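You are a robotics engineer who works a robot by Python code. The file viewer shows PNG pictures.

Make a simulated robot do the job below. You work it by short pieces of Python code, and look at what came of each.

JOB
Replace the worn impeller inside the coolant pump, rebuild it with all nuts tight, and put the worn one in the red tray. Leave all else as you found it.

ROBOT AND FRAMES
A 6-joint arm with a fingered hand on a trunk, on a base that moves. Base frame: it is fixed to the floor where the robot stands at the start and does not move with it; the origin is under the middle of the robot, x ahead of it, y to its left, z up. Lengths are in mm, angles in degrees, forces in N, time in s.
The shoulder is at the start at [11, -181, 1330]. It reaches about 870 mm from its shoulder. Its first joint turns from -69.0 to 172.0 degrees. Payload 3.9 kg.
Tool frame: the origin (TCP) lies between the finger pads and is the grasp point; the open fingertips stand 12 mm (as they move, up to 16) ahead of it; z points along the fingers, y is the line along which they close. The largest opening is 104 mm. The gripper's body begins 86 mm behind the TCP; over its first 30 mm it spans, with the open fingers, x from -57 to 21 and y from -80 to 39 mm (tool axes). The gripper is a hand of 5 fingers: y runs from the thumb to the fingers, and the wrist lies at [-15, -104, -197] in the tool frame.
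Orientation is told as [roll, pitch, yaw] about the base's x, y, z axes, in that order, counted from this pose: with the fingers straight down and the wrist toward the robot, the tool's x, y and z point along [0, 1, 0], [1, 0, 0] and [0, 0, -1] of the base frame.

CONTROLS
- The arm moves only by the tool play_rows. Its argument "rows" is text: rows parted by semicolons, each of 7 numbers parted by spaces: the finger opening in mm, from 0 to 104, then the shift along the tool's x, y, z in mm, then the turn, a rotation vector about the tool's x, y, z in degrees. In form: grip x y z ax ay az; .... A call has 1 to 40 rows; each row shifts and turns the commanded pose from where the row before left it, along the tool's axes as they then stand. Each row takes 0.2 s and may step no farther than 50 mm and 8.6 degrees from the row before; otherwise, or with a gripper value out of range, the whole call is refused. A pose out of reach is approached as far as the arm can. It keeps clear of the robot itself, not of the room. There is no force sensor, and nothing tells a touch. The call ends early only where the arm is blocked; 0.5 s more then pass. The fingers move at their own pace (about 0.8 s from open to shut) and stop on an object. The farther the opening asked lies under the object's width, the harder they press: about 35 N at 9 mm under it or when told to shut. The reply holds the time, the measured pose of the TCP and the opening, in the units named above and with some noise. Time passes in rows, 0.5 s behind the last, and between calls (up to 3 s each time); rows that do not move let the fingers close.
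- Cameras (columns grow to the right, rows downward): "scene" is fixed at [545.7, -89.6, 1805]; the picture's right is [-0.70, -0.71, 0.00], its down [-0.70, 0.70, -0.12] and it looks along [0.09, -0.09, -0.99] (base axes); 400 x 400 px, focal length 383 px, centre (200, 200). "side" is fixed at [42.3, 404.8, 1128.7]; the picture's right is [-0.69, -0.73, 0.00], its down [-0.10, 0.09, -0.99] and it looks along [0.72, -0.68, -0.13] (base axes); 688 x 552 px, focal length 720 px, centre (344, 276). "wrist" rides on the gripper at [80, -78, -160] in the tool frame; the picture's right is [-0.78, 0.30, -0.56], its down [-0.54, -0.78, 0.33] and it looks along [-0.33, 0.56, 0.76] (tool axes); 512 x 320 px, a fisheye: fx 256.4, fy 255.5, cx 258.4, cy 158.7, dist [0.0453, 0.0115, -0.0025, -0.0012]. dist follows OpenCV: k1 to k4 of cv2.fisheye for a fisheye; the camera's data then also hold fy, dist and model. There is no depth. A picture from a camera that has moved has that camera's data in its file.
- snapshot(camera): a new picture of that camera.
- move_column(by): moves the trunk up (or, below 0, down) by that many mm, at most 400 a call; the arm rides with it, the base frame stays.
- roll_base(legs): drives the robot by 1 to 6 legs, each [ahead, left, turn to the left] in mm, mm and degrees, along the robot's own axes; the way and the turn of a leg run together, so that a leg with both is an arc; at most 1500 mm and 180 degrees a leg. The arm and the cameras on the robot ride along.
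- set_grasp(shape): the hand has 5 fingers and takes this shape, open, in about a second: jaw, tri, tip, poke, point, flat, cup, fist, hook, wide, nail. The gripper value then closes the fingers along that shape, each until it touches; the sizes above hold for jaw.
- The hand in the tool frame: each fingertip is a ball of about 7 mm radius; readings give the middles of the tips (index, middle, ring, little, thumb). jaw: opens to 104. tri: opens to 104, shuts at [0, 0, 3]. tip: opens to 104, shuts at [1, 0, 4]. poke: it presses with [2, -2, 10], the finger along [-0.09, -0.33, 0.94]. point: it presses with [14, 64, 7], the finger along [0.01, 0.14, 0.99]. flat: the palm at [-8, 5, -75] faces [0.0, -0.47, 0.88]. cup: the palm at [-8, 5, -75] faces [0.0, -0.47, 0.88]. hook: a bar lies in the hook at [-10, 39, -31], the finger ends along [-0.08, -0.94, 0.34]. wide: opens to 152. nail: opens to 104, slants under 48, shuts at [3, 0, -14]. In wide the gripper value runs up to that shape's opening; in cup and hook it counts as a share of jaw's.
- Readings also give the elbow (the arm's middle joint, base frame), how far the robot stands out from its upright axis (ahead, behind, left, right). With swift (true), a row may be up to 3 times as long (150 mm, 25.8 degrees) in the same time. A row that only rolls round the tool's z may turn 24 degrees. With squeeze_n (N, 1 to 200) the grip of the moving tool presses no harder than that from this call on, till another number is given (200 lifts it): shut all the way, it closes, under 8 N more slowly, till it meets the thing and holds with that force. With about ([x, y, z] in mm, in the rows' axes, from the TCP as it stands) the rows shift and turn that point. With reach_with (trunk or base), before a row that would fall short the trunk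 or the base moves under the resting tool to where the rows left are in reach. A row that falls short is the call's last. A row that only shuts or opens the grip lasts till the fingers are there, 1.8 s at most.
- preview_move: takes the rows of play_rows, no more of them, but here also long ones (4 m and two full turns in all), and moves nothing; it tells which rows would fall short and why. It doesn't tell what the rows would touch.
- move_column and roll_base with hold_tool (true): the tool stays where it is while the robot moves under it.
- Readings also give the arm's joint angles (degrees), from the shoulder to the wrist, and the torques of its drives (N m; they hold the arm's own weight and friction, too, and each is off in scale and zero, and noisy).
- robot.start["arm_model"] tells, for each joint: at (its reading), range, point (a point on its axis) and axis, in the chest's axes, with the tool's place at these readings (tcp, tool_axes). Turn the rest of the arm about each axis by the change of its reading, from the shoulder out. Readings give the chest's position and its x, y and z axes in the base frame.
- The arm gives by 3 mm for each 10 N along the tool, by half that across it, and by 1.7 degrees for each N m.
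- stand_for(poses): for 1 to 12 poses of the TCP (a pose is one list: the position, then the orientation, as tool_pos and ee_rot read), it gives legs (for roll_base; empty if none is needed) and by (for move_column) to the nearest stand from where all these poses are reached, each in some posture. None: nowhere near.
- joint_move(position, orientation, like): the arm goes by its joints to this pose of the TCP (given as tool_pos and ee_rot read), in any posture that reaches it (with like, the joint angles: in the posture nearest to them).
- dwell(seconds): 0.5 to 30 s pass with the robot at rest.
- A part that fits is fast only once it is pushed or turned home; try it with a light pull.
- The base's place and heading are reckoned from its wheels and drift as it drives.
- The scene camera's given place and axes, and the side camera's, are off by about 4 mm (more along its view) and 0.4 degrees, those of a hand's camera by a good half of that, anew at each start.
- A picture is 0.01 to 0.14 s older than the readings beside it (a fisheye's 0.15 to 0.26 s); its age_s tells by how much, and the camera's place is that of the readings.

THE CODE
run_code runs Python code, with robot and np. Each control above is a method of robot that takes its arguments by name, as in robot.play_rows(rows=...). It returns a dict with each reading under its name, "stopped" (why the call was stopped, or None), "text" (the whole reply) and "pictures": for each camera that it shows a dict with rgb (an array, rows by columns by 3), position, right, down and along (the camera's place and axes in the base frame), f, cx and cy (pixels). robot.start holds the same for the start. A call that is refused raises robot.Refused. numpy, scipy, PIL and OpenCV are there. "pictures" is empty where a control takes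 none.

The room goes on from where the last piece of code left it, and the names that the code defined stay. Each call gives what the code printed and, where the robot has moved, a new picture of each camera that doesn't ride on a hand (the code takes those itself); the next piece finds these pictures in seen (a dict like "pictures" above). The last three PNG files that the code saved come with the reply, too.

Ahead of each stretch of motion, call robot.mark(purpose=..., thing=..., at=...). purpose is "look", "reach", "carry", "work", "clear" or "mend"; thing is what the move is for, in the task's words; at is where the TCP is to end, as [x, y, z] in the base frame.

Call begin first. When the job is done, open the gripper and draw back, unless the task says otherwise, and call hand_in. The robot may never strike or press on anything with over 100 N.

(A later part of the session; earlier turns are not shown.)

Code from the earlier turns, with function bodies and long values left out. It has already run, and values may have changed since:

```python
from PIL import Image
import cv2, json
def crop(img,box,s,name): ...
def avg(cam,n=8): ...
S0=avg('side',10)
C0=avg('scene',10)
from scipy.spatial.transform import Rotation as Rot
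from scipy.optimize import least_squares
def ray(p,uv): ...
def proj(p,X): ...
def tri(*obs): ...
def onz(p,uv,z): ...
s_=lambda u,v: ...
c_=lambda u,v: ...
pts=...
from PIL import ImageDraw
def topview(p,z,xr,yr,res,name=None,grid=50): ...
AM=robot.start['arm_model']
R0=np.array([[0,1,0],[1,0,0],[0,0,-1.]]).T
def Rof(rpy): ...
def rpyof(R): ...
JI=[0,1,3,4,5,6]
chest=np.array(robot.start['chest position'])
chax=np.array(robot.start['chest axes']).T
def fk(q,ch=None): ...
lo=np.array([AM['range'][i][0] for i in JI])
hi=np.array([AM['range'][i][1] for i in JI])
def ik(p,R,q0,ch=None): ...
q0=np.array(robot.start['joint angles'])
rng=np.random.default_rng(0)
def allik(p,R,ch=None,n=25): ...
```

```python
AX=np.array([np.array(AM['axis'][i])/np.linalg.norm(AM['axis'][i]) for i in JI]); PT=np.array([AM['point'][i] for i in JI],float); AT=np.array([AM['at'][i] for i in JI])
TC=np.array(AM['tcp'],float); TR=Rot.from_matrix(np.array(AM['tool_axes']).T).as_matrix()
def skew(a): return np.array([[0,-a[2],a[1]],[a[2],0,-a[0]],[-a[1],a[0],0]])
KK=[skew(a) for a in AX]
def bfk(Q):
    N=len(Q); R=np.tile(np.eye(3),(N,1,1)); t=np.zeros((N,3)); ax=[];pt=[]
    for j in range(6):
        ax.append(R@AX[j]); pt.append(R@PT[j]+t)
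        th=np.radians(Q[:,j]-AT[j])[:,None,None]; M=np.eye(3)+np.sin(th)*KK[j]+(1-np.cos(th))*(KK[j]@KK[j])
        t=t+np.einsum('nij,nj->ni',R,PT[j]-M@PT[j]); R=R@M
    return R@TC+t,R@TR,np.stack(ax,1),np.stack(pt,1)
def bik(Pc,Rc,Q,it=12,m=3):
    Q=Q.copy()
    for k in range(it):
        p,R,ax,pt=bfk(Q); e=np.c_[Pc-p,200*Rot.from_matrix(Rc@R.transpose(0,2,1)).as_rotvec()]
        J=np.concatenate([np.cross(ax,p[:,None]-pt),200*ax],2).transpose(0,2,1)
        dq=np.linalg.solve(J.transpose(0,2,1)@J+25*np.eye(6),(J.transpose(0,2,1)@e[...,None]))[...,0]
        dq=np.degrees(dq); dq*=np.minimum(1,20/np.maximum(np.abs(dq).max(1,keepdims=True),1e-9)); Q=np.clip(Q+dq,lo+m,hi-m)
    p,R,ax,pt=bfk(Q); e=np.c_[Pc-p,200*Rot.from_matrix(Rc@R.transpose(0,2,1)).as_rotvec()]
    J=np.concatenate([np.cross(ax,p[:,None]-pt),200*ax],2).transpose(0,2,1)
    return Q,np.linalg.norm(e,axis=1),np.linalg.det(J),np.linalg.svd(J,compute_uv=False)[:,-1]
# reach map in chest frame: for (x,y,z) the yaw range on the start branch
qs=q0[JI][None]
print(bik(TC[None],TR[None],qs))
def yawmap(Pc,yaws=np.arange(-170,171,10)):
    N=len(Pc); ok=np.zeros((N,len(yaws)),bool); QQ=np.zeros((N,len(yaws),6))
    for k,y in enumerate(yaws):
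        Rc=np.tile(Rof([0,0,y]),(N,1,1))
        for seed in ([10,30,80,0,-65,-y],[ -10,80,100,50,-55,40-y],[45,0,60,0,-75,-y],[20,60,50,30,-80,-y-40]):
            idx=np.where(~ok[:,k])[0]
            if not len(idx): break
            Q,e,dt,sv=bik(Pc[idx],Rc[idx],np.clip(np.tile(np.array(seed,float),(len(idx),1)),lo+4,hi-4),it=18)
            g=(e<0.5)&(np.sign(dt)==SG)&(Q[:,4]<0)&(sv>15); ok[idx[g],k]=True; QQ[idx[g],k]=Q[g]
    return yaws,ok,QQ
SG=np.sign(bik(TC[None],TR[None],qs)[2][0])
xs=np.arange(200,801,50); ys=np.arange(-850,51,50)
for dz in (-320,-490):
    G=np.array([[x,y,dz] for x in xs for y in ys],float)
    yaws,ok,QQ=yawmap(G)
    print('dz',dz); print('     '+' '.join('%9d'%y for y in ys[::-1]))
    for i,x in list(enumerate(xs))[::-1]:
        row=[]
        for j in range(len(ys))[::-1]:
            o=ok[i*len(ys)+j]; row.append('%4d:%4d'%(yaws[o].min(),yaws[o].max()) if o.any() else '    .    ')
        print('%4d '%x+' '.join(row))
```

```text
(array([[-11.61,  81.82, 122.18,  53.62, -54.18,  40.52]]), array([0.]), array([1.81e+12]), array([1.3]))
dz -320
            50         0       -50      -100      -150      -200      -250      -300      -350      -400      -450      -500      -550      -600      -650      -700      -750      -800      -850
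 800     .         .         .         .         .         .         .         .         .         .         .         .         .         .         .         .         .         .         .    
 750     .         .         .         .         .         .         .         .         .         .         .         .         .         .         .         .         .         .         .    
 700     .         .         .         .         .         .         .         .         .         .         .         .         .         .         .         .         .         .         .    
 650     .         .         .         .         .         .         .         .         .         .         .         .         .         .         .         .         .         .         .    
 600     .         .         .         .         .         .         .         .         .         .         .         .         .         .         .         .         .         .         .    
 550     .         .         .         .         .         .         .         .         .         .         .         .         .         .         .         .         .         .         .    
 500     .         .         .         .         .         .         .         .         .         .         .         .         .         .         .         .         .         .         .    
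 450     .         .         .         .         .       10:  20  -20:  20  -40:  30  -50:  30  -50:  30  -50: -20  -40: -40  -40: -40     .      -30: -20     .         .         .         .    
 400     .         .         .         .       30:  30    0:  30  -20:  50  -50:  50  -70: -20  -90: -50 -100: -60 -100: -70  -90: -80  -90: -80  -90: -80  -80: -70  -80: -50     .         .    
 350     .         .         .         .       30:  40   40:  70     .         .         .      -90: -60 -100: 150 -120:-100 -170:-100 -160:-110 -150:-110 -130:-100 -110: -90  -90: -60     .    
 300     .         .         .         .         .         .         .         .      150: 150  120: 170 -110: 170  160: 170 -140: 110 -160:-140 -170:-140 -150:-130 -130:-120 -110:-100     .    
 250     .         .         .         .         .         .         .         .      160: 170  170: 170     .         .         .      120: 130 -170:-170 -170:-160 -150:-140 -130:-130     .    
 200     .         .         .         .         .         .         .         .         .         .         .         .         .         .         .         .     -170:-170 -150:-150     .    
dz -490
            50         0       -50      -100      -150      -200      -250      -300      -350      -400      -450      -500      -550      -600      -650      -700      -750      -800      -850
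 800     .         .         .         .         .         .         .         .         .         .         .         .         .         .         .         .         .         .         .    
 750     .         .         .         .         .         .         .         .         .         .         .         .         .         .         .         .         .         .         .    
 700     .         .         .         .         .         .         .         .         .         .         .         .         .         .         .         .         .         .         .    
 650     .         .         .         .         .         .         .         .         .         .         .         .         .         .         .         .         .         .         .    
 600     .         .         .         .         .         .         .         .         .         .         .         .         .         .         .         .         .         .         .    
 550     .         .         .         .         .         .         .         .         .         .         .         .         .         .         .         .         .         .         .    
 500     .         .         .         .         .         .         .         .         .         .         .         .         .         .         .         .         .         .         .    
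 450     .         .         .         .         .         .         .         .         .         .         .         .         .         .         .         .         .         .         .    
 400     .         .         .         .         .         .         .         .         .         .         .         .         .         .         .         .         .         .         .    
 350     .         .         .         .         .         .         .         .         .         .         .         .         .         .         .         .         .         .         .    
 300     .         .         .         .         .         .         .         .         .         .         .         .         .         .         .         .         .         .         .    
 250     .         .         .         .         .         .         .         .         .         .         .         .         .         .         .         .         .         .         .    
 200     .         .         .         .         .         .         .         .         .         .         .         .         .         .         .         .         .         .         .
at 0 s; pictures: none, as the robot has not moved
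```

```python
SG=np.sign(bik(*[a for a in bfk(np.array([[44,-18,66,-19,-74,8.]]))[:2]],np.array([[44,-18,66,-19,-74,8.]]))[2][0]); print(SG)
xs=np.arange(200,801,50); ys=np.arange(-750,51,50)
def longest(o):
    best=(0,0,0);s=None
    for i,v in enumerate(list(o)+[False]):
        if v and s is None: s=i
        if not v and s is not None:
            if i-s>best[0]: best=(i-s,s,i-1)
            s=None
    return best
for dz in (-220,-320,-400,-490):
    G=np.array([[x,y,dz] for x in xs for y in ys],float)
    yaws,ok,QQ=yawmap(G)
    print('dz',dz); print('     '+' '.join('%9d'%y for y in ys[::-1]))
    for i,x in list(enumerate(xs))[::-1]:
        row=[]
        for j in range(len(ys))[::-1]:
            o=ok[i*len(ys)+j]; b=longest(o); row.append('%4d:%4d'%(yaws[b[1]],yaws[b[2]]) if o.any() else '    .    ')
        print('%4d '%x+' '.join(row))
```

```text
100: 110  100: 110  110: 110  100: 110  100: 100   90:  90   70:  70   50:  60     .     -140:-110
 300     .         .         .         .         .      110: 110  110: 120  120: 130  130: 130     .         .         .         .         .         .         .     -160:-160
 250     .         .         .         .         .         .      130: 140  150: 150     .         .         .         .         .         .         .         .         .    
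 200     .         .         .         .         .         .         .         .         .         .         .         .         .         .         .         .         .    
dz -320
            50         0       -50      -100      -150      -200      -250      -300      -350      -400      -450      -500      -550      -600      -650      -700      -750
 800     .         .         .         .         .         .         .         .         .         .         .         .         .         .         .         .         .    
 750     .         .      -10:  20  -30:  30  -30:  20  -40:  20  -40:  10  -30:   0     .         .         .         .         .         .         .         .         .    
 700   50:  50   30:  60    0:  60  -60:  60  -70:  60  -70:  50  -70:  50  -70:  40  -70:  30  -60:  10  -50:   0     .         .         .         .         .         .    
 650   70:  80   40:  90   20:  90  -10:  90  -90:  90 -100:  80 -100:  70 -100:  60 -100:  50  -90:  40  -90:  30  -80:  10  -60: -10     .         .         .         .    
 600   90: 110   60: 110   30: 120   10: 100  -30:  90 -100:  90 -110:  90 -110:  90 -130:  80 -120:  70 -110:  50 -110:  30  -90:  20  -80: -10     .         .         .    
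 550     .       70:  80   40:  80   20:  70  -10:  70  -90:  80  -90:  80  -90:  80 -100:  80 -100:  80 -120:  70 -130:  50 -120:  40 -110:  10  -90: -10     .         .    
 500     .         .       60:  60   30:  60    0:  60  -40:  70  -90:  80  -80:  80  -80:  80  -90:  80  -90:  80 -110:  80 -140:  50 -130:  30 -110:  10  -90: -10     .    
 450     .         .         .       40:  40   10:  60  -20:  80  -80:  80  -80:  90  -70:  90  -70:   0  -80: -20  -90: -40 -100: -40 -130: -40 -140:  30 -120:   0  -90: -30
 400     .         .         .         .       20:  60  -10:  80  -90:  90  -70:  10  -60: -20   70: 100   60:  90   60:  90   50:  80 -110: -80 -160: -80 -140: -70 -120: -10
 350     .         .         .         .       70:  70   70: 100   70: 110  -70: -40  -60: -40   90: 110   90: 110   80: 100   70:  90   60:  80 -120:-110 -150:-100 -130: -90
 300     .         .         .         .         .      100: 110  100: 120  110: 130  120: 130  120: 130  120: 130  120: 120  100: 110   80:  90   60:  70 -140:-130 -150:-120
 250     .         .         .         .         .         .      120: 130  140: 140  150: 150  160: 160     .         .         .      120: 120   80:  80     .     -160:-140
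 200     .         .         .         .         .         .         .         .         .         .         .         .         .         .         .         .         .    
dz -400
            50         0       -50      -100      -150      -200      -250      -300      -350      -400      -450      -500      -550      -600      -650      -700      -750
 800     .         .         .         .         .         .         .         .         .         .         .         .         .         .         .         .         .    
 750     .         .         .         .         .         .         .         .         .         .         .         .         .         .         .         .         .    
 700     .       20:  40  -20:  50  -50:  50  -50:  50  -60:  40  -60:  30  -60:  30  -50:  10  -50:   0     .         .         .         .         .         .         .    
 650   60:  70   30:  70   10:  80  -30:  80  -80:  70  -90:  70  -90:  60  -90:  50  -90:  40  -80:  30  -70:  10  -60: -10     .         .         .         .         .    
 600   80: 100   50: 100   20: 100    0: 100 -110: 100 -110: 100 -120:  90 -120:  80 -110:  70 -110:  50 -100:  40  -90:  20  -80:   0  -60: -30     .         .         .    
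 550  100: 120   60: 130   40: 110   10: 100  -20: 100 -110: 100 -110: 100 -120: 100 -140: 100 -140:  80 -130:  60 -120:  40 -110:  20  -90:   0  -70: -20     .         .    
 500     .       80: 100   50:  90   20:  90  -10:  90 -100:  90 -100:  90 -100:  90 -110:  90 -110:  90 -130:  90 -150:  60 -130:  40 -120:  20 -100:   0  -80: -30     .    
 450     .         .       60:  80   30:  80    0:  80  -30:  90 -100:  90 -100:  90 -100:  90 -100:  90 -110:  90 -120:  90 -160:  60 -140:  40 -120:  10 -100: -10  -70: -50
 400     .         .         .       40:  70   10:  80  -20:  90 -100: 100 -100: 100  -90: 100  -90:   0 -100: -20 -110: -40 -120: -40 -160: -40 -140:  30 -130:   0 -100: -20
 350     .         .         .       50:  70   20:  80  -10: 100 -100: 100 -100:  30  -90: -10  -90: -30  -90: -50   60: 100   50:  90 -130: -80 -160: -80 -140: -70 -120: -10
 300     .         .         .       60:  60   70:  90   60: 100   70: 110 -100: -10  -90: -30  -90: -50   90: 120   90: 120   70: 110   50:  90 -140:-110 -160:-100 -140: -90
 250     .         .         .         .         .       90: 110  100: 120 -100: -50  -90: -40  -90: -70  130: 150  120: 150  100: 130   70: 110   50:  70 -170:-130 -150:-120
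 200     .         .         .         .         .         .      120: 140 -100: -80  -90: -80  -90: -90     .         .         .      100: 160   60: 100 -170:-160 -170:-140
dz -490
            50         0       -50      -100      -150      -200      -250      -300      -350      -400      -450      -500      -550      -600      -650      -700      -750
 800     .         .         .         .         .         .         .         .         .         .         .         .         .         .         .         .         .    
 750     .         .         .         .         .         .         .         .         .         .         .         .         .         .         .         .         .    
 700     .         .         .      -10:  10  -20:  20  -30:  10  -20:   0     .         .         .         .         .         .         .         .         .         .    
 650   40:  40   20:  50  -10:  50  -50:  50  -60:  50  -60:  50  -70:  40  -70:  30  -60:  20  -60:  10  -30: -20     .         .         .         .         .         .    
 600   60:  80   40:  80   10:  80  -30:  80  -90:  80  -90:  80  -90:  70  -90:  60  -90:  50  -90:  30  -80:  20  -70:   0     .         .         .         .         .    
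 550   80: 100   50: 110   20: 110    0: 110 -110: 110 -120: 100 -120: 100 -120:  80 -120:  70 -110:  60 -110:  40 -100:  20  -80:   0  -60: -30     .         .         .    
 500     .       60: 140   40: 150   10: 160  -30: 120 -140: 120 -160: 140 -160: 120 -150: 100 -140:  80 -130:  60 -120:  40 -110:  20 -100:   0  -70: -30     .         .    
 450     .       80: 120   50: 110   20: 110  -10: 100 -120: 100 -120: 110 -120: 110 -130: 110 -140: 120 -170:  90 -150:  60 -130:  40 -120:  20 -100: -10  -70: -40     .    
 400     .         .       60: 100   30: 100    0: 100  -40: 100 -120: 100 -120: 110 -120: 110 -120: 110 -130: 110 -170:  90 -160:  60 -140:  30 -120:  10 -100: -20     .    
 350     .         .       70: 100   40:  90   10: 100  -30: 100 -120: 110 -120: 110 -110: 110 -120: 110 -120: 110 -130: 110 -160:  80 -160:  50 -140:  20 -120: -10 -100: -40
 300     .         .       90:  90   40:  90   10: 100  -20: 110 -120: 110 -120: 120 -110: 120 -110: 120 -120: -10 -130: -30 -140: -40 -170: -30 -160:  30 -140:   0 -120: -20
 250     .         .         .       50:  90   20: 100  -10: 110  -70: 120 -120: 130 -110:  20 -110: -20 -120: -40 -130: -50   40: 130 -170: -80 -170: -70 -160: -50 -130: -20
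 200     .         .         .       50: 100   20: 110  -10: 120  -50: 130 -120:  20 -120: -20 -120: -40   90: 160   70: 160   60: 160   40: 140 -170:-110 -170: -90 -150: -60
at 0 s; pictures: none, as the robot has not moved
```

```python
for x in (650,700,750,800,840):
    for y,yaw in ((-83,10),(-200,0)):
        r=robot.stand_for(poses=[[x,y,845,0,0,yaw]]); print(x,y,r['legs'],r['by'])
print(robot.stand_for(poses=[[778,320,845,0,0,30]])['text'])
print(robot.stand_for(poses=[[778,320,845,0,0,60]])['text'])
def row_to(pa,Ra,pb,Rb,g):
    d=Ra.T@(np.array(pb)-pa); w=Rot.from_matrix(Ra.T@Rb).as_rotvec(degrees=True)
    return '%.1f %.3f %.3f %.3f %.4f %.4f %.4f'%(g,*d,*w)
pa=np.array(robot.start['tool_pos']);Ra=Rof(robot.start['ee_rot'])
for tgt in ([837,-83,845],[780,-83,845],[730,-83,845]):
    print(robot.preview_move(rows=row_to(pa,Ra,tgt,Rof([0,0,10]),100))['text'])
```

```text
650 -83 [] -300.0
650 -200 [] -200.0
700 -83 [] -300.0
700 -200 [] -300.0
750 -83 [[75.0, 0.0, 0.0]] -300.0
750 -200 [[150.0, 0.0, 0.0]] -100.0
800 -83 [[150.0, 75.0, 0.0]] -200.0
800 -200 [[150.0, 0.0, 0.0]] -200.0
840 -83 [[150.0, 0.0, 0.0]] -300.0
840 -200 [[150.0, 0.0, 0.0]] -300.0
legs: [[150.0, 150.0, 0.0], [0.0, 0.0, 30.0]]
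by: -200.0
legs: [[150.0, 150.0, 0.0], [0.0, 0.0, 15.0]]
by: -300.0
would fall short: row 1 (row 1: the arm is stretched; short by 175.0 mm and 4.0 degrees; the last pose is in reach with the trunk moved by -400.0 mm; with reach_with the robot looks for a place from which the rows are in reach)
fingertips at the last pose, as now bent (base frame): [[894.0, -66.0, 843.0], [898.0, -82.0, 842.0], [901.0, -99.0, 846.0], [901.0, -114.0, 865.0], [780.0, -92.0, 844.0]]
would fall short: row 1 (row 1: the arm is stretched; short by 115.0 mm and 2.0 degrees; the last pose is in reach with the trunk moved by -350.0 mm; with reach_with the robot looks for a place from which the rows are in reach)
fingertips at the last pose, as now bent (base frame): [[837.0, -66.0, 843.0], [841.0, -82.0, 842.0], [844.0, -99.0, 846.0], [844.0, -114.0, 865.0], [723.0, -92.0, 844.0]]
would fall short: row 1 (row 1: the arm is stretched; short by 60.0 mm and 1.0 degrees; the last pose is in reach with the trunk moved by -200.0 mm; with reach_with the robot looks for a place from which the rows are in reach)
fingertips at the last pose, as now bent (base frame): [[787.0, -66.0, 843.0], [791.0, -82.0, 842.0], [794.0, -99.0, 846.0], [794.0, -114.0, 865.0], [673.0, -92.0, 844.0]]
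at 0 s; pictures: scene, side
```

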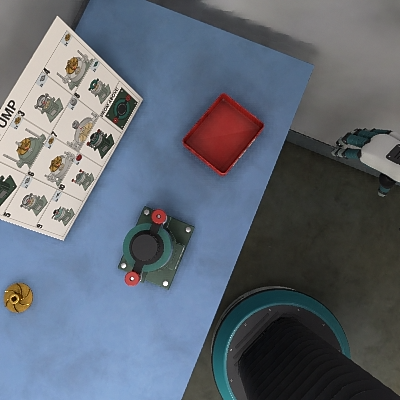

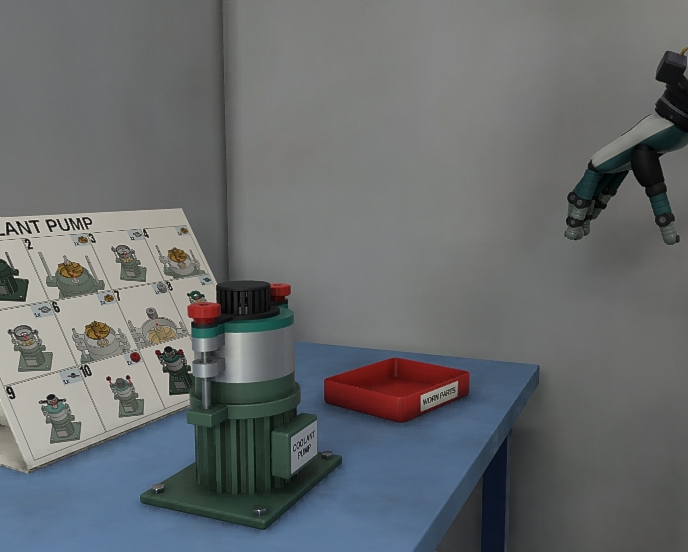

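```python
def Rz(a): return Rot.from_euler('z',a,degrees=True).as_matrix()
def tochest(P,b,h,up=0): return (np.atleast_2d(np.array(P,float))-np.array([b[0],b[1],0]))@Rz(h)-np.array([-30.6,-3.8,1328.3+up])
keys={'A':(599,53,1018),'B':(651,-74,1018),'C':(625,-10,1005),'Clo':(625,-10,955),'Chi':(625,-10,1100),'tray':(700,-320,850)}
for b,h in [((0,0),28),((0,40),26),((20,50),26),((10,30),23),((0,60),23),((0,80),20),((20,20),32)]:
    G=tochest(list(keys.values()),b,h); yaws,ok,QQ=yawmap(G,np.arange(-140,121,5))
    s=''
    for i,k in enumerate(keys):
        l=longest(ok[i]); s+=' %s %d:%d'%(k,yaws[l[1]]+h,yaws[l[2]]+h)
    print(b,h,'edge',round(371-b[0]*.921-b[1]*.39),'imp',(tochest((778,320,845),b,h)[0][:2]+[-30,-4]).round(0),s)
    k=np.argmin(abs(yaws+h-22)); print('    ',QQ[2,k].round(0),QQ[4,k].round(0))
```

```text
(0, 0) 28 edge 371 imp [838. -83.]  A -72:108 B -77:113 C -77:113 Clo -112:128 Chi -52:93 tray -72:33
     [ 25.  12.  99.   9. -88.   6.] [  35.   13.  104.   11. -102.    7.]
(0, 40) 26 edge 355 imp [823. -90.]  A -69:106 B -84:111 C -79:111 Clo -99:126 Chi -54:91 tray -64:21
     [ 24.  16. 100.  13. -87.   7.] [  34.   17.  105.   15. -102.    8.]
(20, 50) 26 edge 333 imp [800. -90.]  A -69:106 B -74:106 C -69:106 Clo -84:116 Chi -44:91 tray -74:26
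     [ 20.  17. 106.  14. -89.   9.] [  30.   19.  111.   17. -104.   10.]
(10, 30) 23 edge 350 imp [821. -33.]  A -72:103 B -82:108 C -82:108 Clo -112:128 Chi -57:88 tray -67:23
     [ 26.   9.  99.   9. -88.   2.] [  36.   10.  104.   11. -103.    3.]
(0, 60) 23 edge 348 imp [818. -65.]  A -72:103 B -87:113 C -82:108 Clo -112:123 Chi -57:88 tray -57:8
     [ 26.  15.  99.  15. -87.   2.] [  35.   16.  103.   17. -101.    4.]
(0, 80) 20 edge 340 imp [814. -41.]  A -80:100 B -100:105 C -90:110 Clo -110:115 Chi -60:85 tray -40:-10
     [ 27.  13.  97.  13. -87.   2.] [  37.   14.  102.   14. -101.    3.]
(20, 20) 32 edge 345 imp [ 802. -147.]  A -58:112 B -63:112 C -63:112 Clo -78:122 Chi -28:102 tray -88:42
     [ 16.  23. 109.  16. -88.  16.] [  27.   26.  114.   20. -103.   18.]
at 0 s; pictures: none, as the robot has not moved
```

```python
robot.mark(purpose='reach',thing='right red nut of the coolant pump',at=[651,-74,1020])
r=robot.roll_base(legs=[[15,28,27]]); print(r['text'])
r=robot.set_grasp(shape='tri'); print(r['text'])
W=avg('wrist',6); S=avg('side',4)
Image.fromarray(W['rgb']).resize((1280,800),Image.LANCZOS).save('a.png')
crop(S['rgb'],(160,20,480,360),3.5,'b.png')
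print(W['position'],[robot.snapshot(camera='wrist')['pictures']['wrist']['position'] for i in range(3)])
```

```text
time: 1.9
tool_pos: [580.7, -147.3, 1065.7]
ee_rot: [0.2, 0.1, 26.0]
width: 103.3
shape: jaw
fingertips: [[5.7, 58.3, 3.0], [-11.3, 59.2, 3.8], [-27.8, 58.7, 0.6], [-43.2, 57.3, -19.6], [0.1, -59.0, 2.3]]
joint angles: [-11.7, 81.9, 0.0, 122.1, 53.7, -54.0, 40.5]
joint torques: [7.93, 13.0, 0.68, 1.39, -1.23, 0.47, 0.06]
elbow: [259.5, -414.9, 1279.1]
trunk travel left (down, up): [-432.0, 25.0]
robot x, y, heading: [10.0, 33.3, 26.0]
stands out: [513.0, 306.0, 284.0, 586.0]
chest position: [-17.1, 11.7, 1329.1]
chest axes: [[0.899, 0.4379, -0.0018], [-0.4378, 0.899, 0.0042], [0.0034, -0.003, 1.0]]
time: 2.8
tool_pos: [580.9, -146.8, 1065.8]
ee_rot: [0.1, 0.1, 26.0]
width: 102.1
shape: tri
fingertips: [[8.6, 58.4, 2.9], [-8.9, 58.8, 4.2], [-25.5, -8.2, -50.1], [-36.4, -9.0, -56.4], [0.1, -59.0, 2.3]]
joint angles: [-11.7, 81.8, 0.0, 122.2, 53.6, -54.1, 40.6]
joint torques: [7.53, 12.48, -0.01, 1.23, -1.19, 0.52, -0.06]
elbow: [259.5, -414.9, 1279.1]
trunk travel left (down, up): [-432.0, 25.0]
robot x, y, heading: [10.0, 33.3, 25.9]
stands out: [514.0, 306.0, 284.0, 586.0]
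chest position: [-15.0, 13.5, 1328.2]
chest axes: [[0.8993, 0.4373, -0.0024], [-0.4373, 0.8993, 0.004], [0.0039, -0.0025, 1.0]]
[ 476.4 -110.4 1226.7] [array([ 476.4, -110.4, 1226.7]), array([ 476.4, -110.4, 1226.7]), array([ 476.4, -110.4, 1226.7])]
at 3 s; pictures: scene, side, a.png, b.png
```

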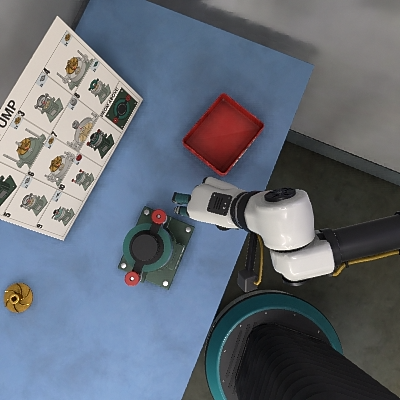

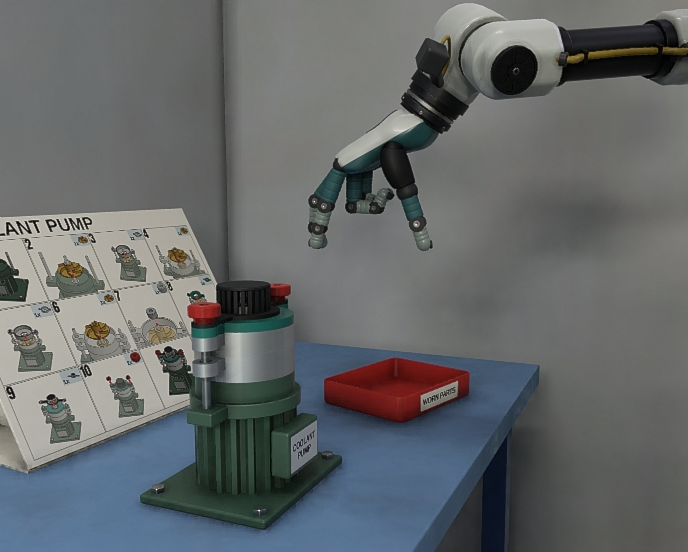

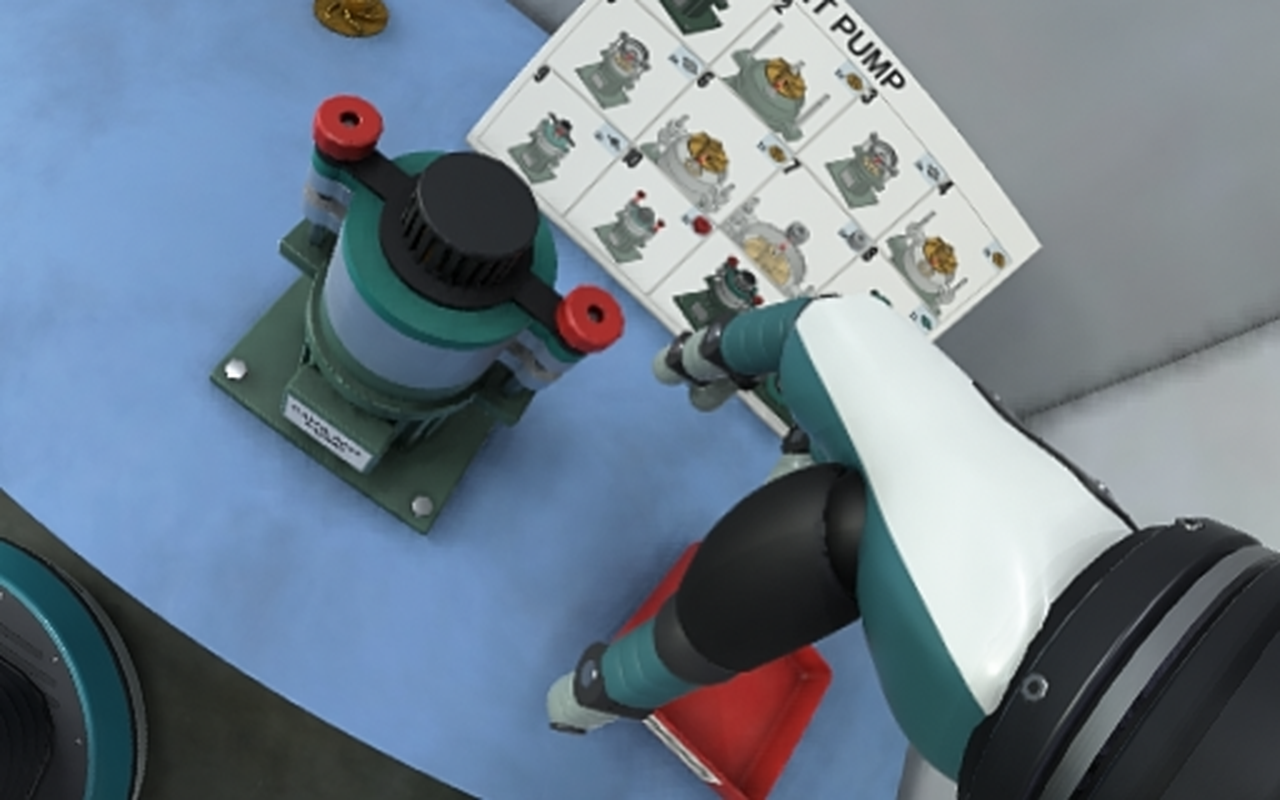

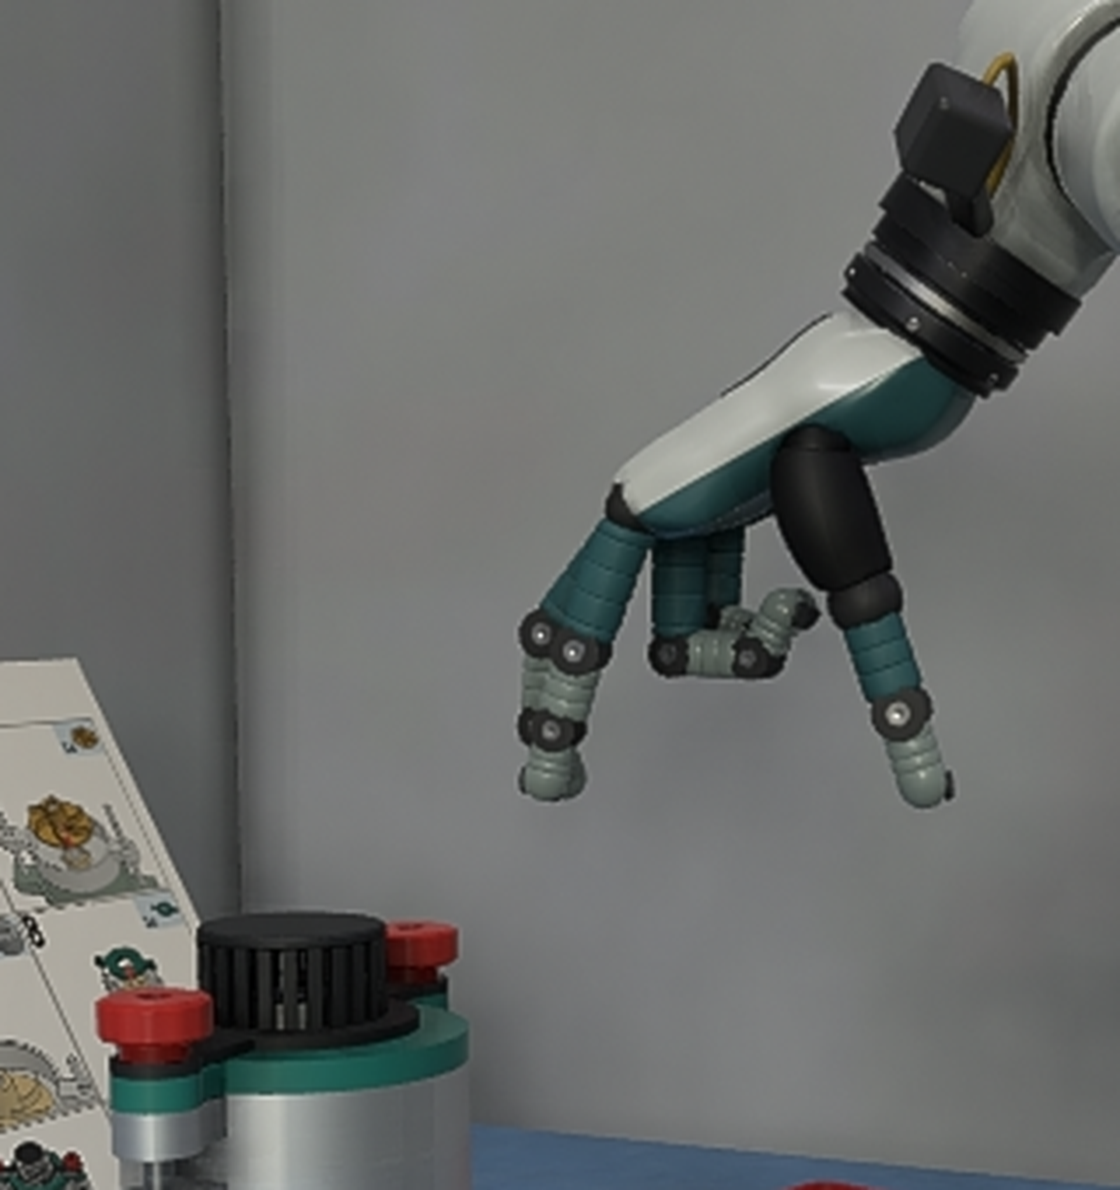

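```python
C=avg('scene',4)
def pose(r): return np.array(r['tool_pos'],float),Rof(r['ee_rot'])
def tips(r):
    p,R=pose(r); return p+np.array(r['fingertips'])@R.T
def circ(c,rad,n=72,R=None):
    a=np.linspace(0,2*np.pi,n+1); P=np.stack([rad*np.cos(a),rad*np.sin(a),0*a],1)
    return np.array(c)+(P if R is None else P@R.T)
def ball(p,c,rad):
    d=np.array(c)-p['position']; d/=np.linalg.norm(d); u=np.cross(d,[0,0.1,1]); u/=np.linalg.norm(u); v=np.cross(d,u)
    return circ(c,rad,36,np.stack([u,v,d],1))
def show(p,box,s,name=None,curves=(),pts=(),gamma=1.0,ticks=True):
    img=p['rgb']
    if gamma!=1: img=(255*(img/255.)**gamma).astype(np.uint8)
    box=[int(round(b)) for b in box]
    im=Image.fromarray(img).crop(box); im=im.resize((int(im.width*s),int(im.height*s)),Image.BICUBIC); d=ImageDraw.Draw(im)
    for cv in curves:
        uv=(proj(p,cv)-box[:2])*s
        for a in uv: d.ellipse([a[0]-.8,a[1]-.8,a[0]+.8,a[1]+.8],fill=(255,255,0))
    for X in pts:
        a=(proj(p,X)-box[:2])*s; d.line([a[0]-5,a[1],a[0]+5,a[1]],fill=(0,255,255)); d.line([a[0],a[1]-5,a[0],a[1]+5],fill=(0,255,255))
    if ticks:
        for u in range((box[0]//10+1)*10,box[2],10): d.line([(u-box[0])*s,0,(u-box[0])*s,6],fill='white'); d.text(((u-box[0])*s+2,6),str(u),fill='white')
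        for v in range((box[1]//10+1)*10,box[3],10): d.line([0,(v-box[1])*s,6,(v-box[1])*s],fill='white'); d.text((8,(v-box[1])*s-5),str(v),fill='white')
    if name: im.save(name)
    return im
def hcat(ims,name):
    w=sum(i.width for i in ims); h=max(i.height for i in ims); o=Image.new('RGB',(w,h)); x=0
    for i in ims: o.paste(i,(x,0)); x+=i.width
    o.save(name)
T=tips(r)[[0,1,4]]
PT3={k:tri((S0,a),(C0,b))[0] for k,(a,b) in pts.items()}
show(S,(295,205,445,260),9,'a.png',[ball(S,t,7) for t in T])
show(W,(70,20,310,310),4.5,'b.png',[ball(W,t,7) for t in T]+[circ(PT3['nutA'],15.5),circ(PT3['nutB'],15.5),circ(PT3['str'],26)],list(PT3.values()))
show(C,(160,180,230,240),12,'c.png',[ball(C,t,7) for t in T])
r1=r;S1=S;W1=W;C1=C
```

```text
at 3 s; pictures: a.png, b.png, c.png
```

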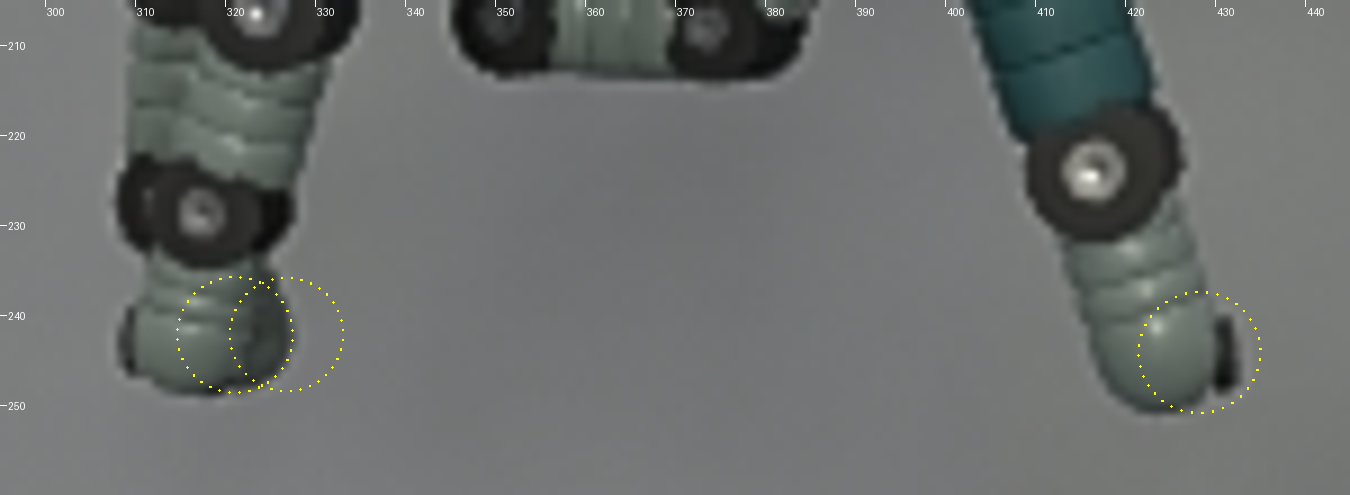

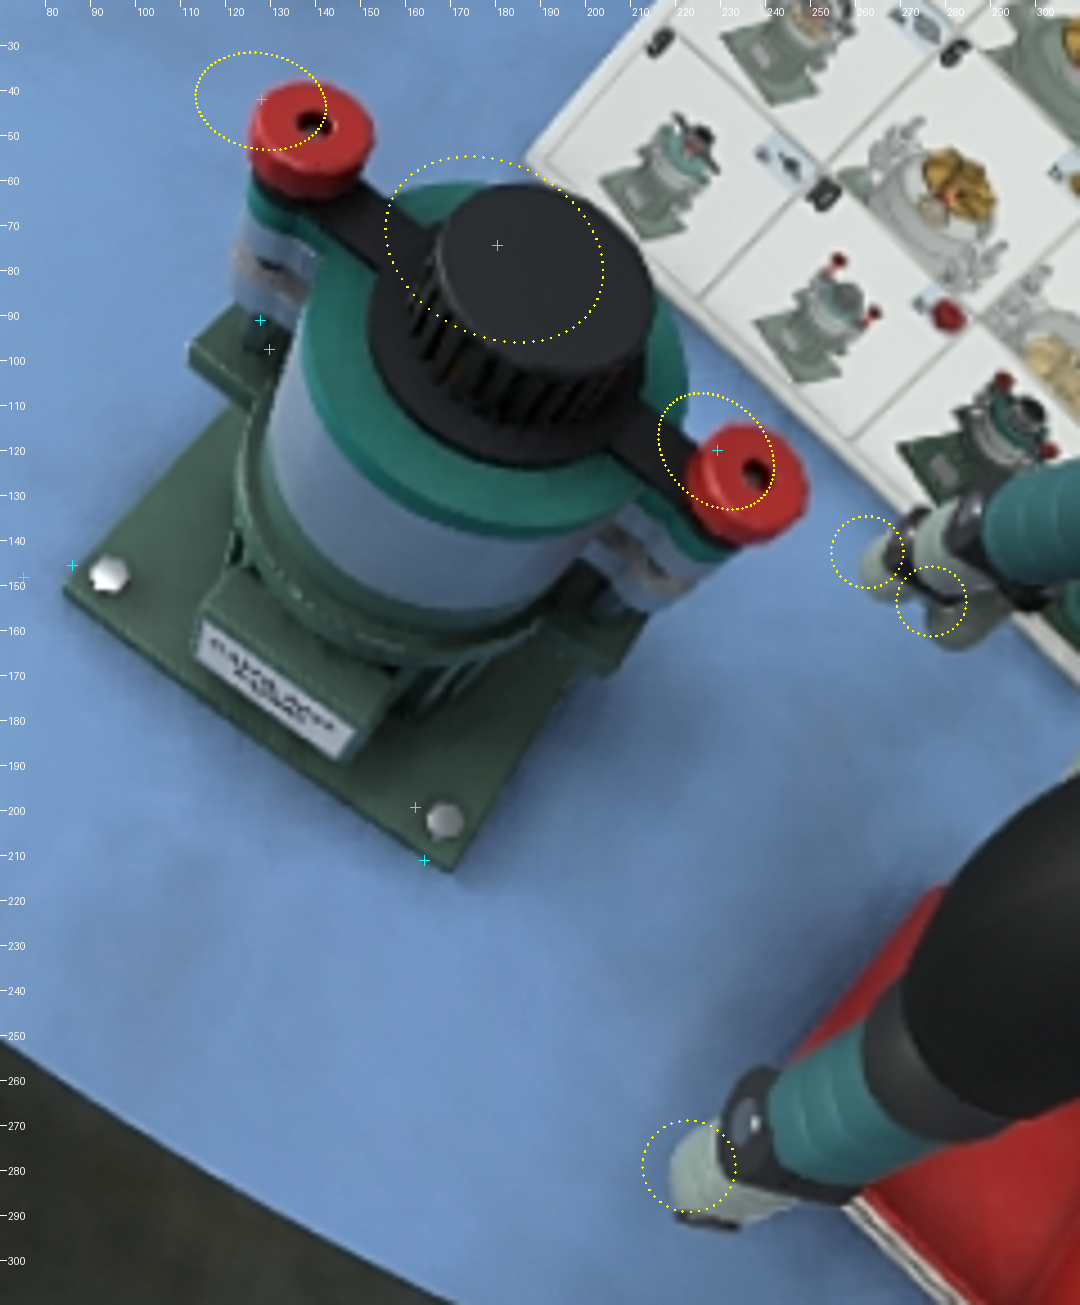

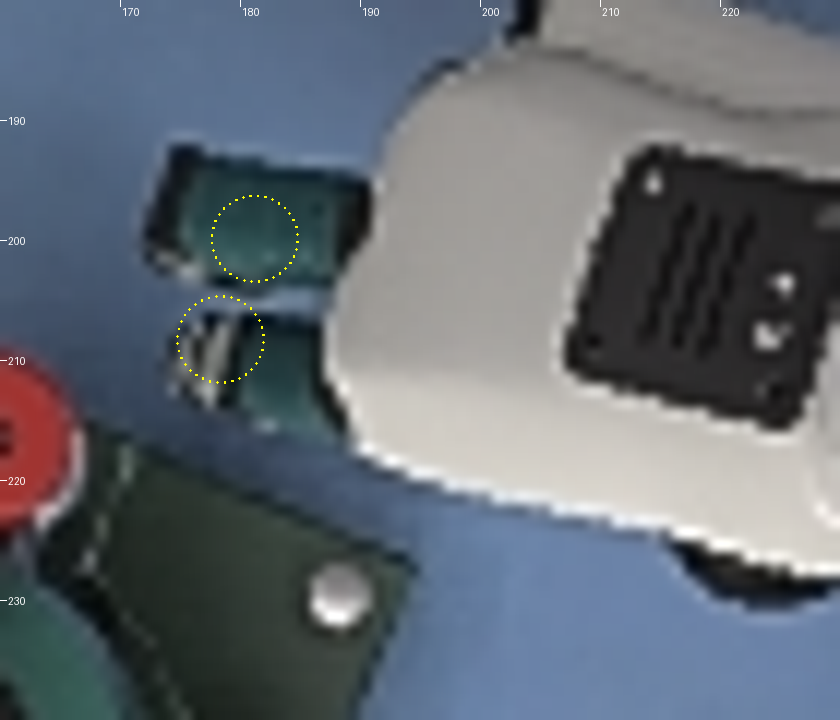

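```python
def camR(p): return np.stack([p['right'],p['down'],p['along']],1)
def ortho(M): return Rot.from_matrix(M).as_matrix()
pT,RT=pose(r1); MP=RT.T@(W1['position']-pT); MR=ortho(RT.T@camR(W1)); print(MP,MR.T)
CAL={'side':np.zeros(6),'scene':np.zeros(6),'wrist':np.zeros(6)}
def cal(p,cam,x=None):
    x=CAL[cam] if x is None else x
    raw=p.get('raw') or (np.array(p['position']),ortho(camR(p)))
    R=raw[1]@Rot.from_rotvec(np.radians(x[3:])).as_matrix(); q=dict(p)
    q.update(raw=raw,position=raw[0]+raw[1]@x[:3],right=R[:,0],down=R[:,1],along=R[:,2]); return q
OBS=[]  # (picture, cam, point name or xyz, uv, sigma)
for k,(a,b) in pts.items():
    sg=1.0 if k=='tablecorner' else .35
    OBS+= [(S0,'side',k,a,sg),(C0,'scene',k,b,sg*.8)]
for k,uv in dict(nutA=(139.8,47.6),nutB=(238,125.1),str=(191.3,81.6),b2=(94,147.6),b3=(168.9,201.8),c2=(84,150.9),c3=(170.4,213.6)).items(): OBS.append((W1,'wrist',k,uv,.6))
for t,a,b in zip(T,[(316.1,242.4),(321.4,242.2),(423.2,244.3)],[(269.3,146.0),(283.3,156.9),(229.3,281.3)]):
    OBS+=[(S1,'side',t,a,.4),(W1,'wrist',t,b,.7)]
X3=dict(PT3)
def BA(extra=None,verbose=True):
    names=list(X3); cams=['side','scene','wrist']
    pri=np.r_[4,4,6,.4,.4,.4,4,4,6,.4,.4,.4,2.5,2.5,3.5,.3,.3,.3]
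    def f(x):
        X={k:x[18+3*i:21+3*i] for i,k in enumerate(names)}; res=[x[:18]/pri]
        for p,cam,k,uv,sg in OBS:
            j=cams.index(cam); res.append((proj(cal(p,cam,x[6*j:6*j+6]),X[k] if isinstance(k,str) else k)-uv)/sg)
        res.append(np.array([X['nutA'][2]-X['nutB'][2],X['b1'][2]-X['b2'][2],X['b2'][2]-X['b3'][2],X['c1'][2]-X['c2'][2],X['c2'][2]-X['c3'][2],*((X['nutA']+X['nutB'])/2-X['str'])[:2]])/.3)
        return np.concatenate(res)
    s=least_squares(f,np.r_[[*CAL['side'],*CAL['scene'],*CAL['wrist']],np.concatenate([X3[k] for k in names])],loss='soft_l1')
    sd=np.sqrt(np.diag(np.linalg.inv(s.jac.T@s.jac)))
    for j,c in enumerate(cams): CAL[c]=s.x[6*j:6*j+6]; print(c,CAL[c])
    for i,k in enumerate(names):
        X3[k]=s.x[18+3*i:21+3*i]
        if verbose: print(k,X3[k],sd[18+3*i:21+3*i])
    print('rms',np.sqrt(np.mean(s.fun**2))); return s
s=BA()
def setchest(r):
    global chest,chax
    chest=np.array(r['chest position']); chax=ortho(np.array(r['chest axes']).T)
setchest(r1); qa=np.array(r1['joint angles'])
for yaw in (-50,-20,20):
    sol=allik([*X3['nutB'][:2],1055],Rof([0,0,yaw]),n=16); print(yaw,[q.round(0).tolist() for q in sol])
qb,e=ik(np.array([*X3['nutB'][:2],1055]),Rof([0,0,-50]),[20,20,0,100,-40,-80,80])
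for t in np.linspace(0,1,9):
    p,R,ex=fk(qa+(qb-qa)*t); print(p.round(0),rpyof(R).round(0),(p+np.array(r1['fingertips'])@R.T)[:,2].min().round(0))
```

```text
[  78.81  -78.25 -160.63] [[-0.78  0.29 -0.56]
 [-0.53 -0.78  0.33]
 [-0.33  0.56  0.76]]
side [ 0.83 -2.08  2.52 -0.14  0.35  0.09]
scene [ 1.47 -2.34  5.17  0.04 -0.04  0.27]
wrist [-3.11 -2.7  -2.73  0.02 -0.62 -0.63]
nutA [ 601.11   47.68 1017.31] [1.05 0.95 0.55]
nutB [ 652.    -77.87 1017.3 ] [0.98 0.79 0.53]
str [ 626.64  -14.86 1025.83] [0.9  0.77 0.56]
b1 [651.72  73.46 834.61] [1.58 1.17 1.22]
b2 [545.91  29.91 834.59] [1.26 1.26 1.2 ]
b3 [ 600.96 -102.98  834.64] [1.2  1.17 1.2 ]
c1 [657.29  89.41 828.93] [1.64 1.2  1.25]
c2 [530.25  36.02 828.9 ] [1.26 1.29 1.23]
c3 [ 594.41 -119.15  828.97] [1.24 1.22 1.23]
tablecorner [ 676.66 -658.44  816.81] [3.51 4.84 2.88]
rms 0.8945842205715978
-50 [[38.0, 7.0, 0.0, 83.0, -30.0, -106.0, 59.0]]
-20 [[31.0, 14.0, 0.0, 96.0, -12.0, -99.0, 37.0]]
20 [[26.0, 29.0, 0.0, 103.0, 25.0, -91.0, 11.0], [-47.0, 132.0, 0.0, 104.0, 29.0, -14.0, 108.0]]
[ 580. -143. 1067.] [-0.  0. 26.] 1063.0
[ 621. -174. 1076.] [-2. -5. 15.] 1068.0
[ 650. -202. 1077.] [-1. -9.  4.] 1066.0
[ 668. -219. 1071.] [  0. -11.  -7.] 1058.0
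[ 677. -222. 1060.] [  2. -10. -18.] 1047.0
[ 680. -209. 1047.] [  3.  -8. -28.] 1036.0
[ 676. -179. 1039.] [  3.  -5. -37.] 1032.0
[ 667. -134. 1041.] [  2.  -2. -44.] 1036.0
[ 652.  -78. 1055.] [  0.  -0. -50.] 1051.0
at 3 s; pictures: none, as the robot has not moved
```

```python
tg=np.array([651,-82,1070.]); qb,e=ik(tg,Rof([0,0,-45]),qb); print(qb,e)
robot.mark(purpose='reach',thing='right red nut',at=[652,-78,1020])
r=robot.joint_move(position=tg.tolist(),orientation=[0,0,-45],like=qb.tolist()); print(r['text'])
Pc=tg.copy(); Rc=Rof([0,0,-45])
W=avg('wrist',4); S=avg('side',4); T=tips(r)[[0,1,4]]
pT,RT=pose(r); print(RT.T@(W['position']-pT),Rot.from_matrix(MR.T@RT.T@ortho(camR(W))).as_rotvec(degrees=True))
Wc=cal(W,'wrist');Sc=cal(S,'side')
cv=[circ(X3['nutA'],15.5),circ(X3['nutB'],15.5),circ(X3['str'],26)]
show(Sc,(180,180,380,340),6,'a.png',[ball(Sc,t,7) for t in T]+cv)
show(Wc,(100,20,400,320),4,'b.png',[ball(Wc,t,7) for t in T]+cv,list(X3.values()))
r2=r;S2=S;W2=W
```

```text
[  37.99    8.8     0.     86.76  -27.83 -106.7    53.97] 5.33729260336023e-13
time: 6.9
tool_pos: [651.3, -80.7, 1070.3]
ee_rot: [-0.1, 0.3, -45.0]
width: 102.1
shape: tri
fingertips: [[8.6, 58.4, 2.9], [-8.9, 58.8, 4.2], [-25.1, -7.6, -54.9], [-37.1, -8.5, -61.4], [-0.3, -60.3, 2.5]]
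joint angles: [38.2, 8.4, 0.0, 87.0, -28.3, -107.2, 53.7]
joint torques: [15.68, 2.64, 0.04, 5.85, -1.18, 0.33, -0.02]
elbow: [323.3, -73.4, 1091.1]
trunk travel left (down, up): [-432.0, 25.0]
robot x, y, heading: [10.0, 33.3, 25.9]
stands out: [566.0, 305.0, 284.0, 460.0]
chest position: [-15.1, 15.8, 1328.8]
chest axes: [[0.8993, 0.4374, -0.0037], [-0.4374, 0.8993, 0.0024], [0.0044, -0.0006, 1.0]]
[  79.13  -77.84 -160.23] [-0.11  0.02 -0.13]
at 7 s; pictures: scene, side, a.png, b.png
```

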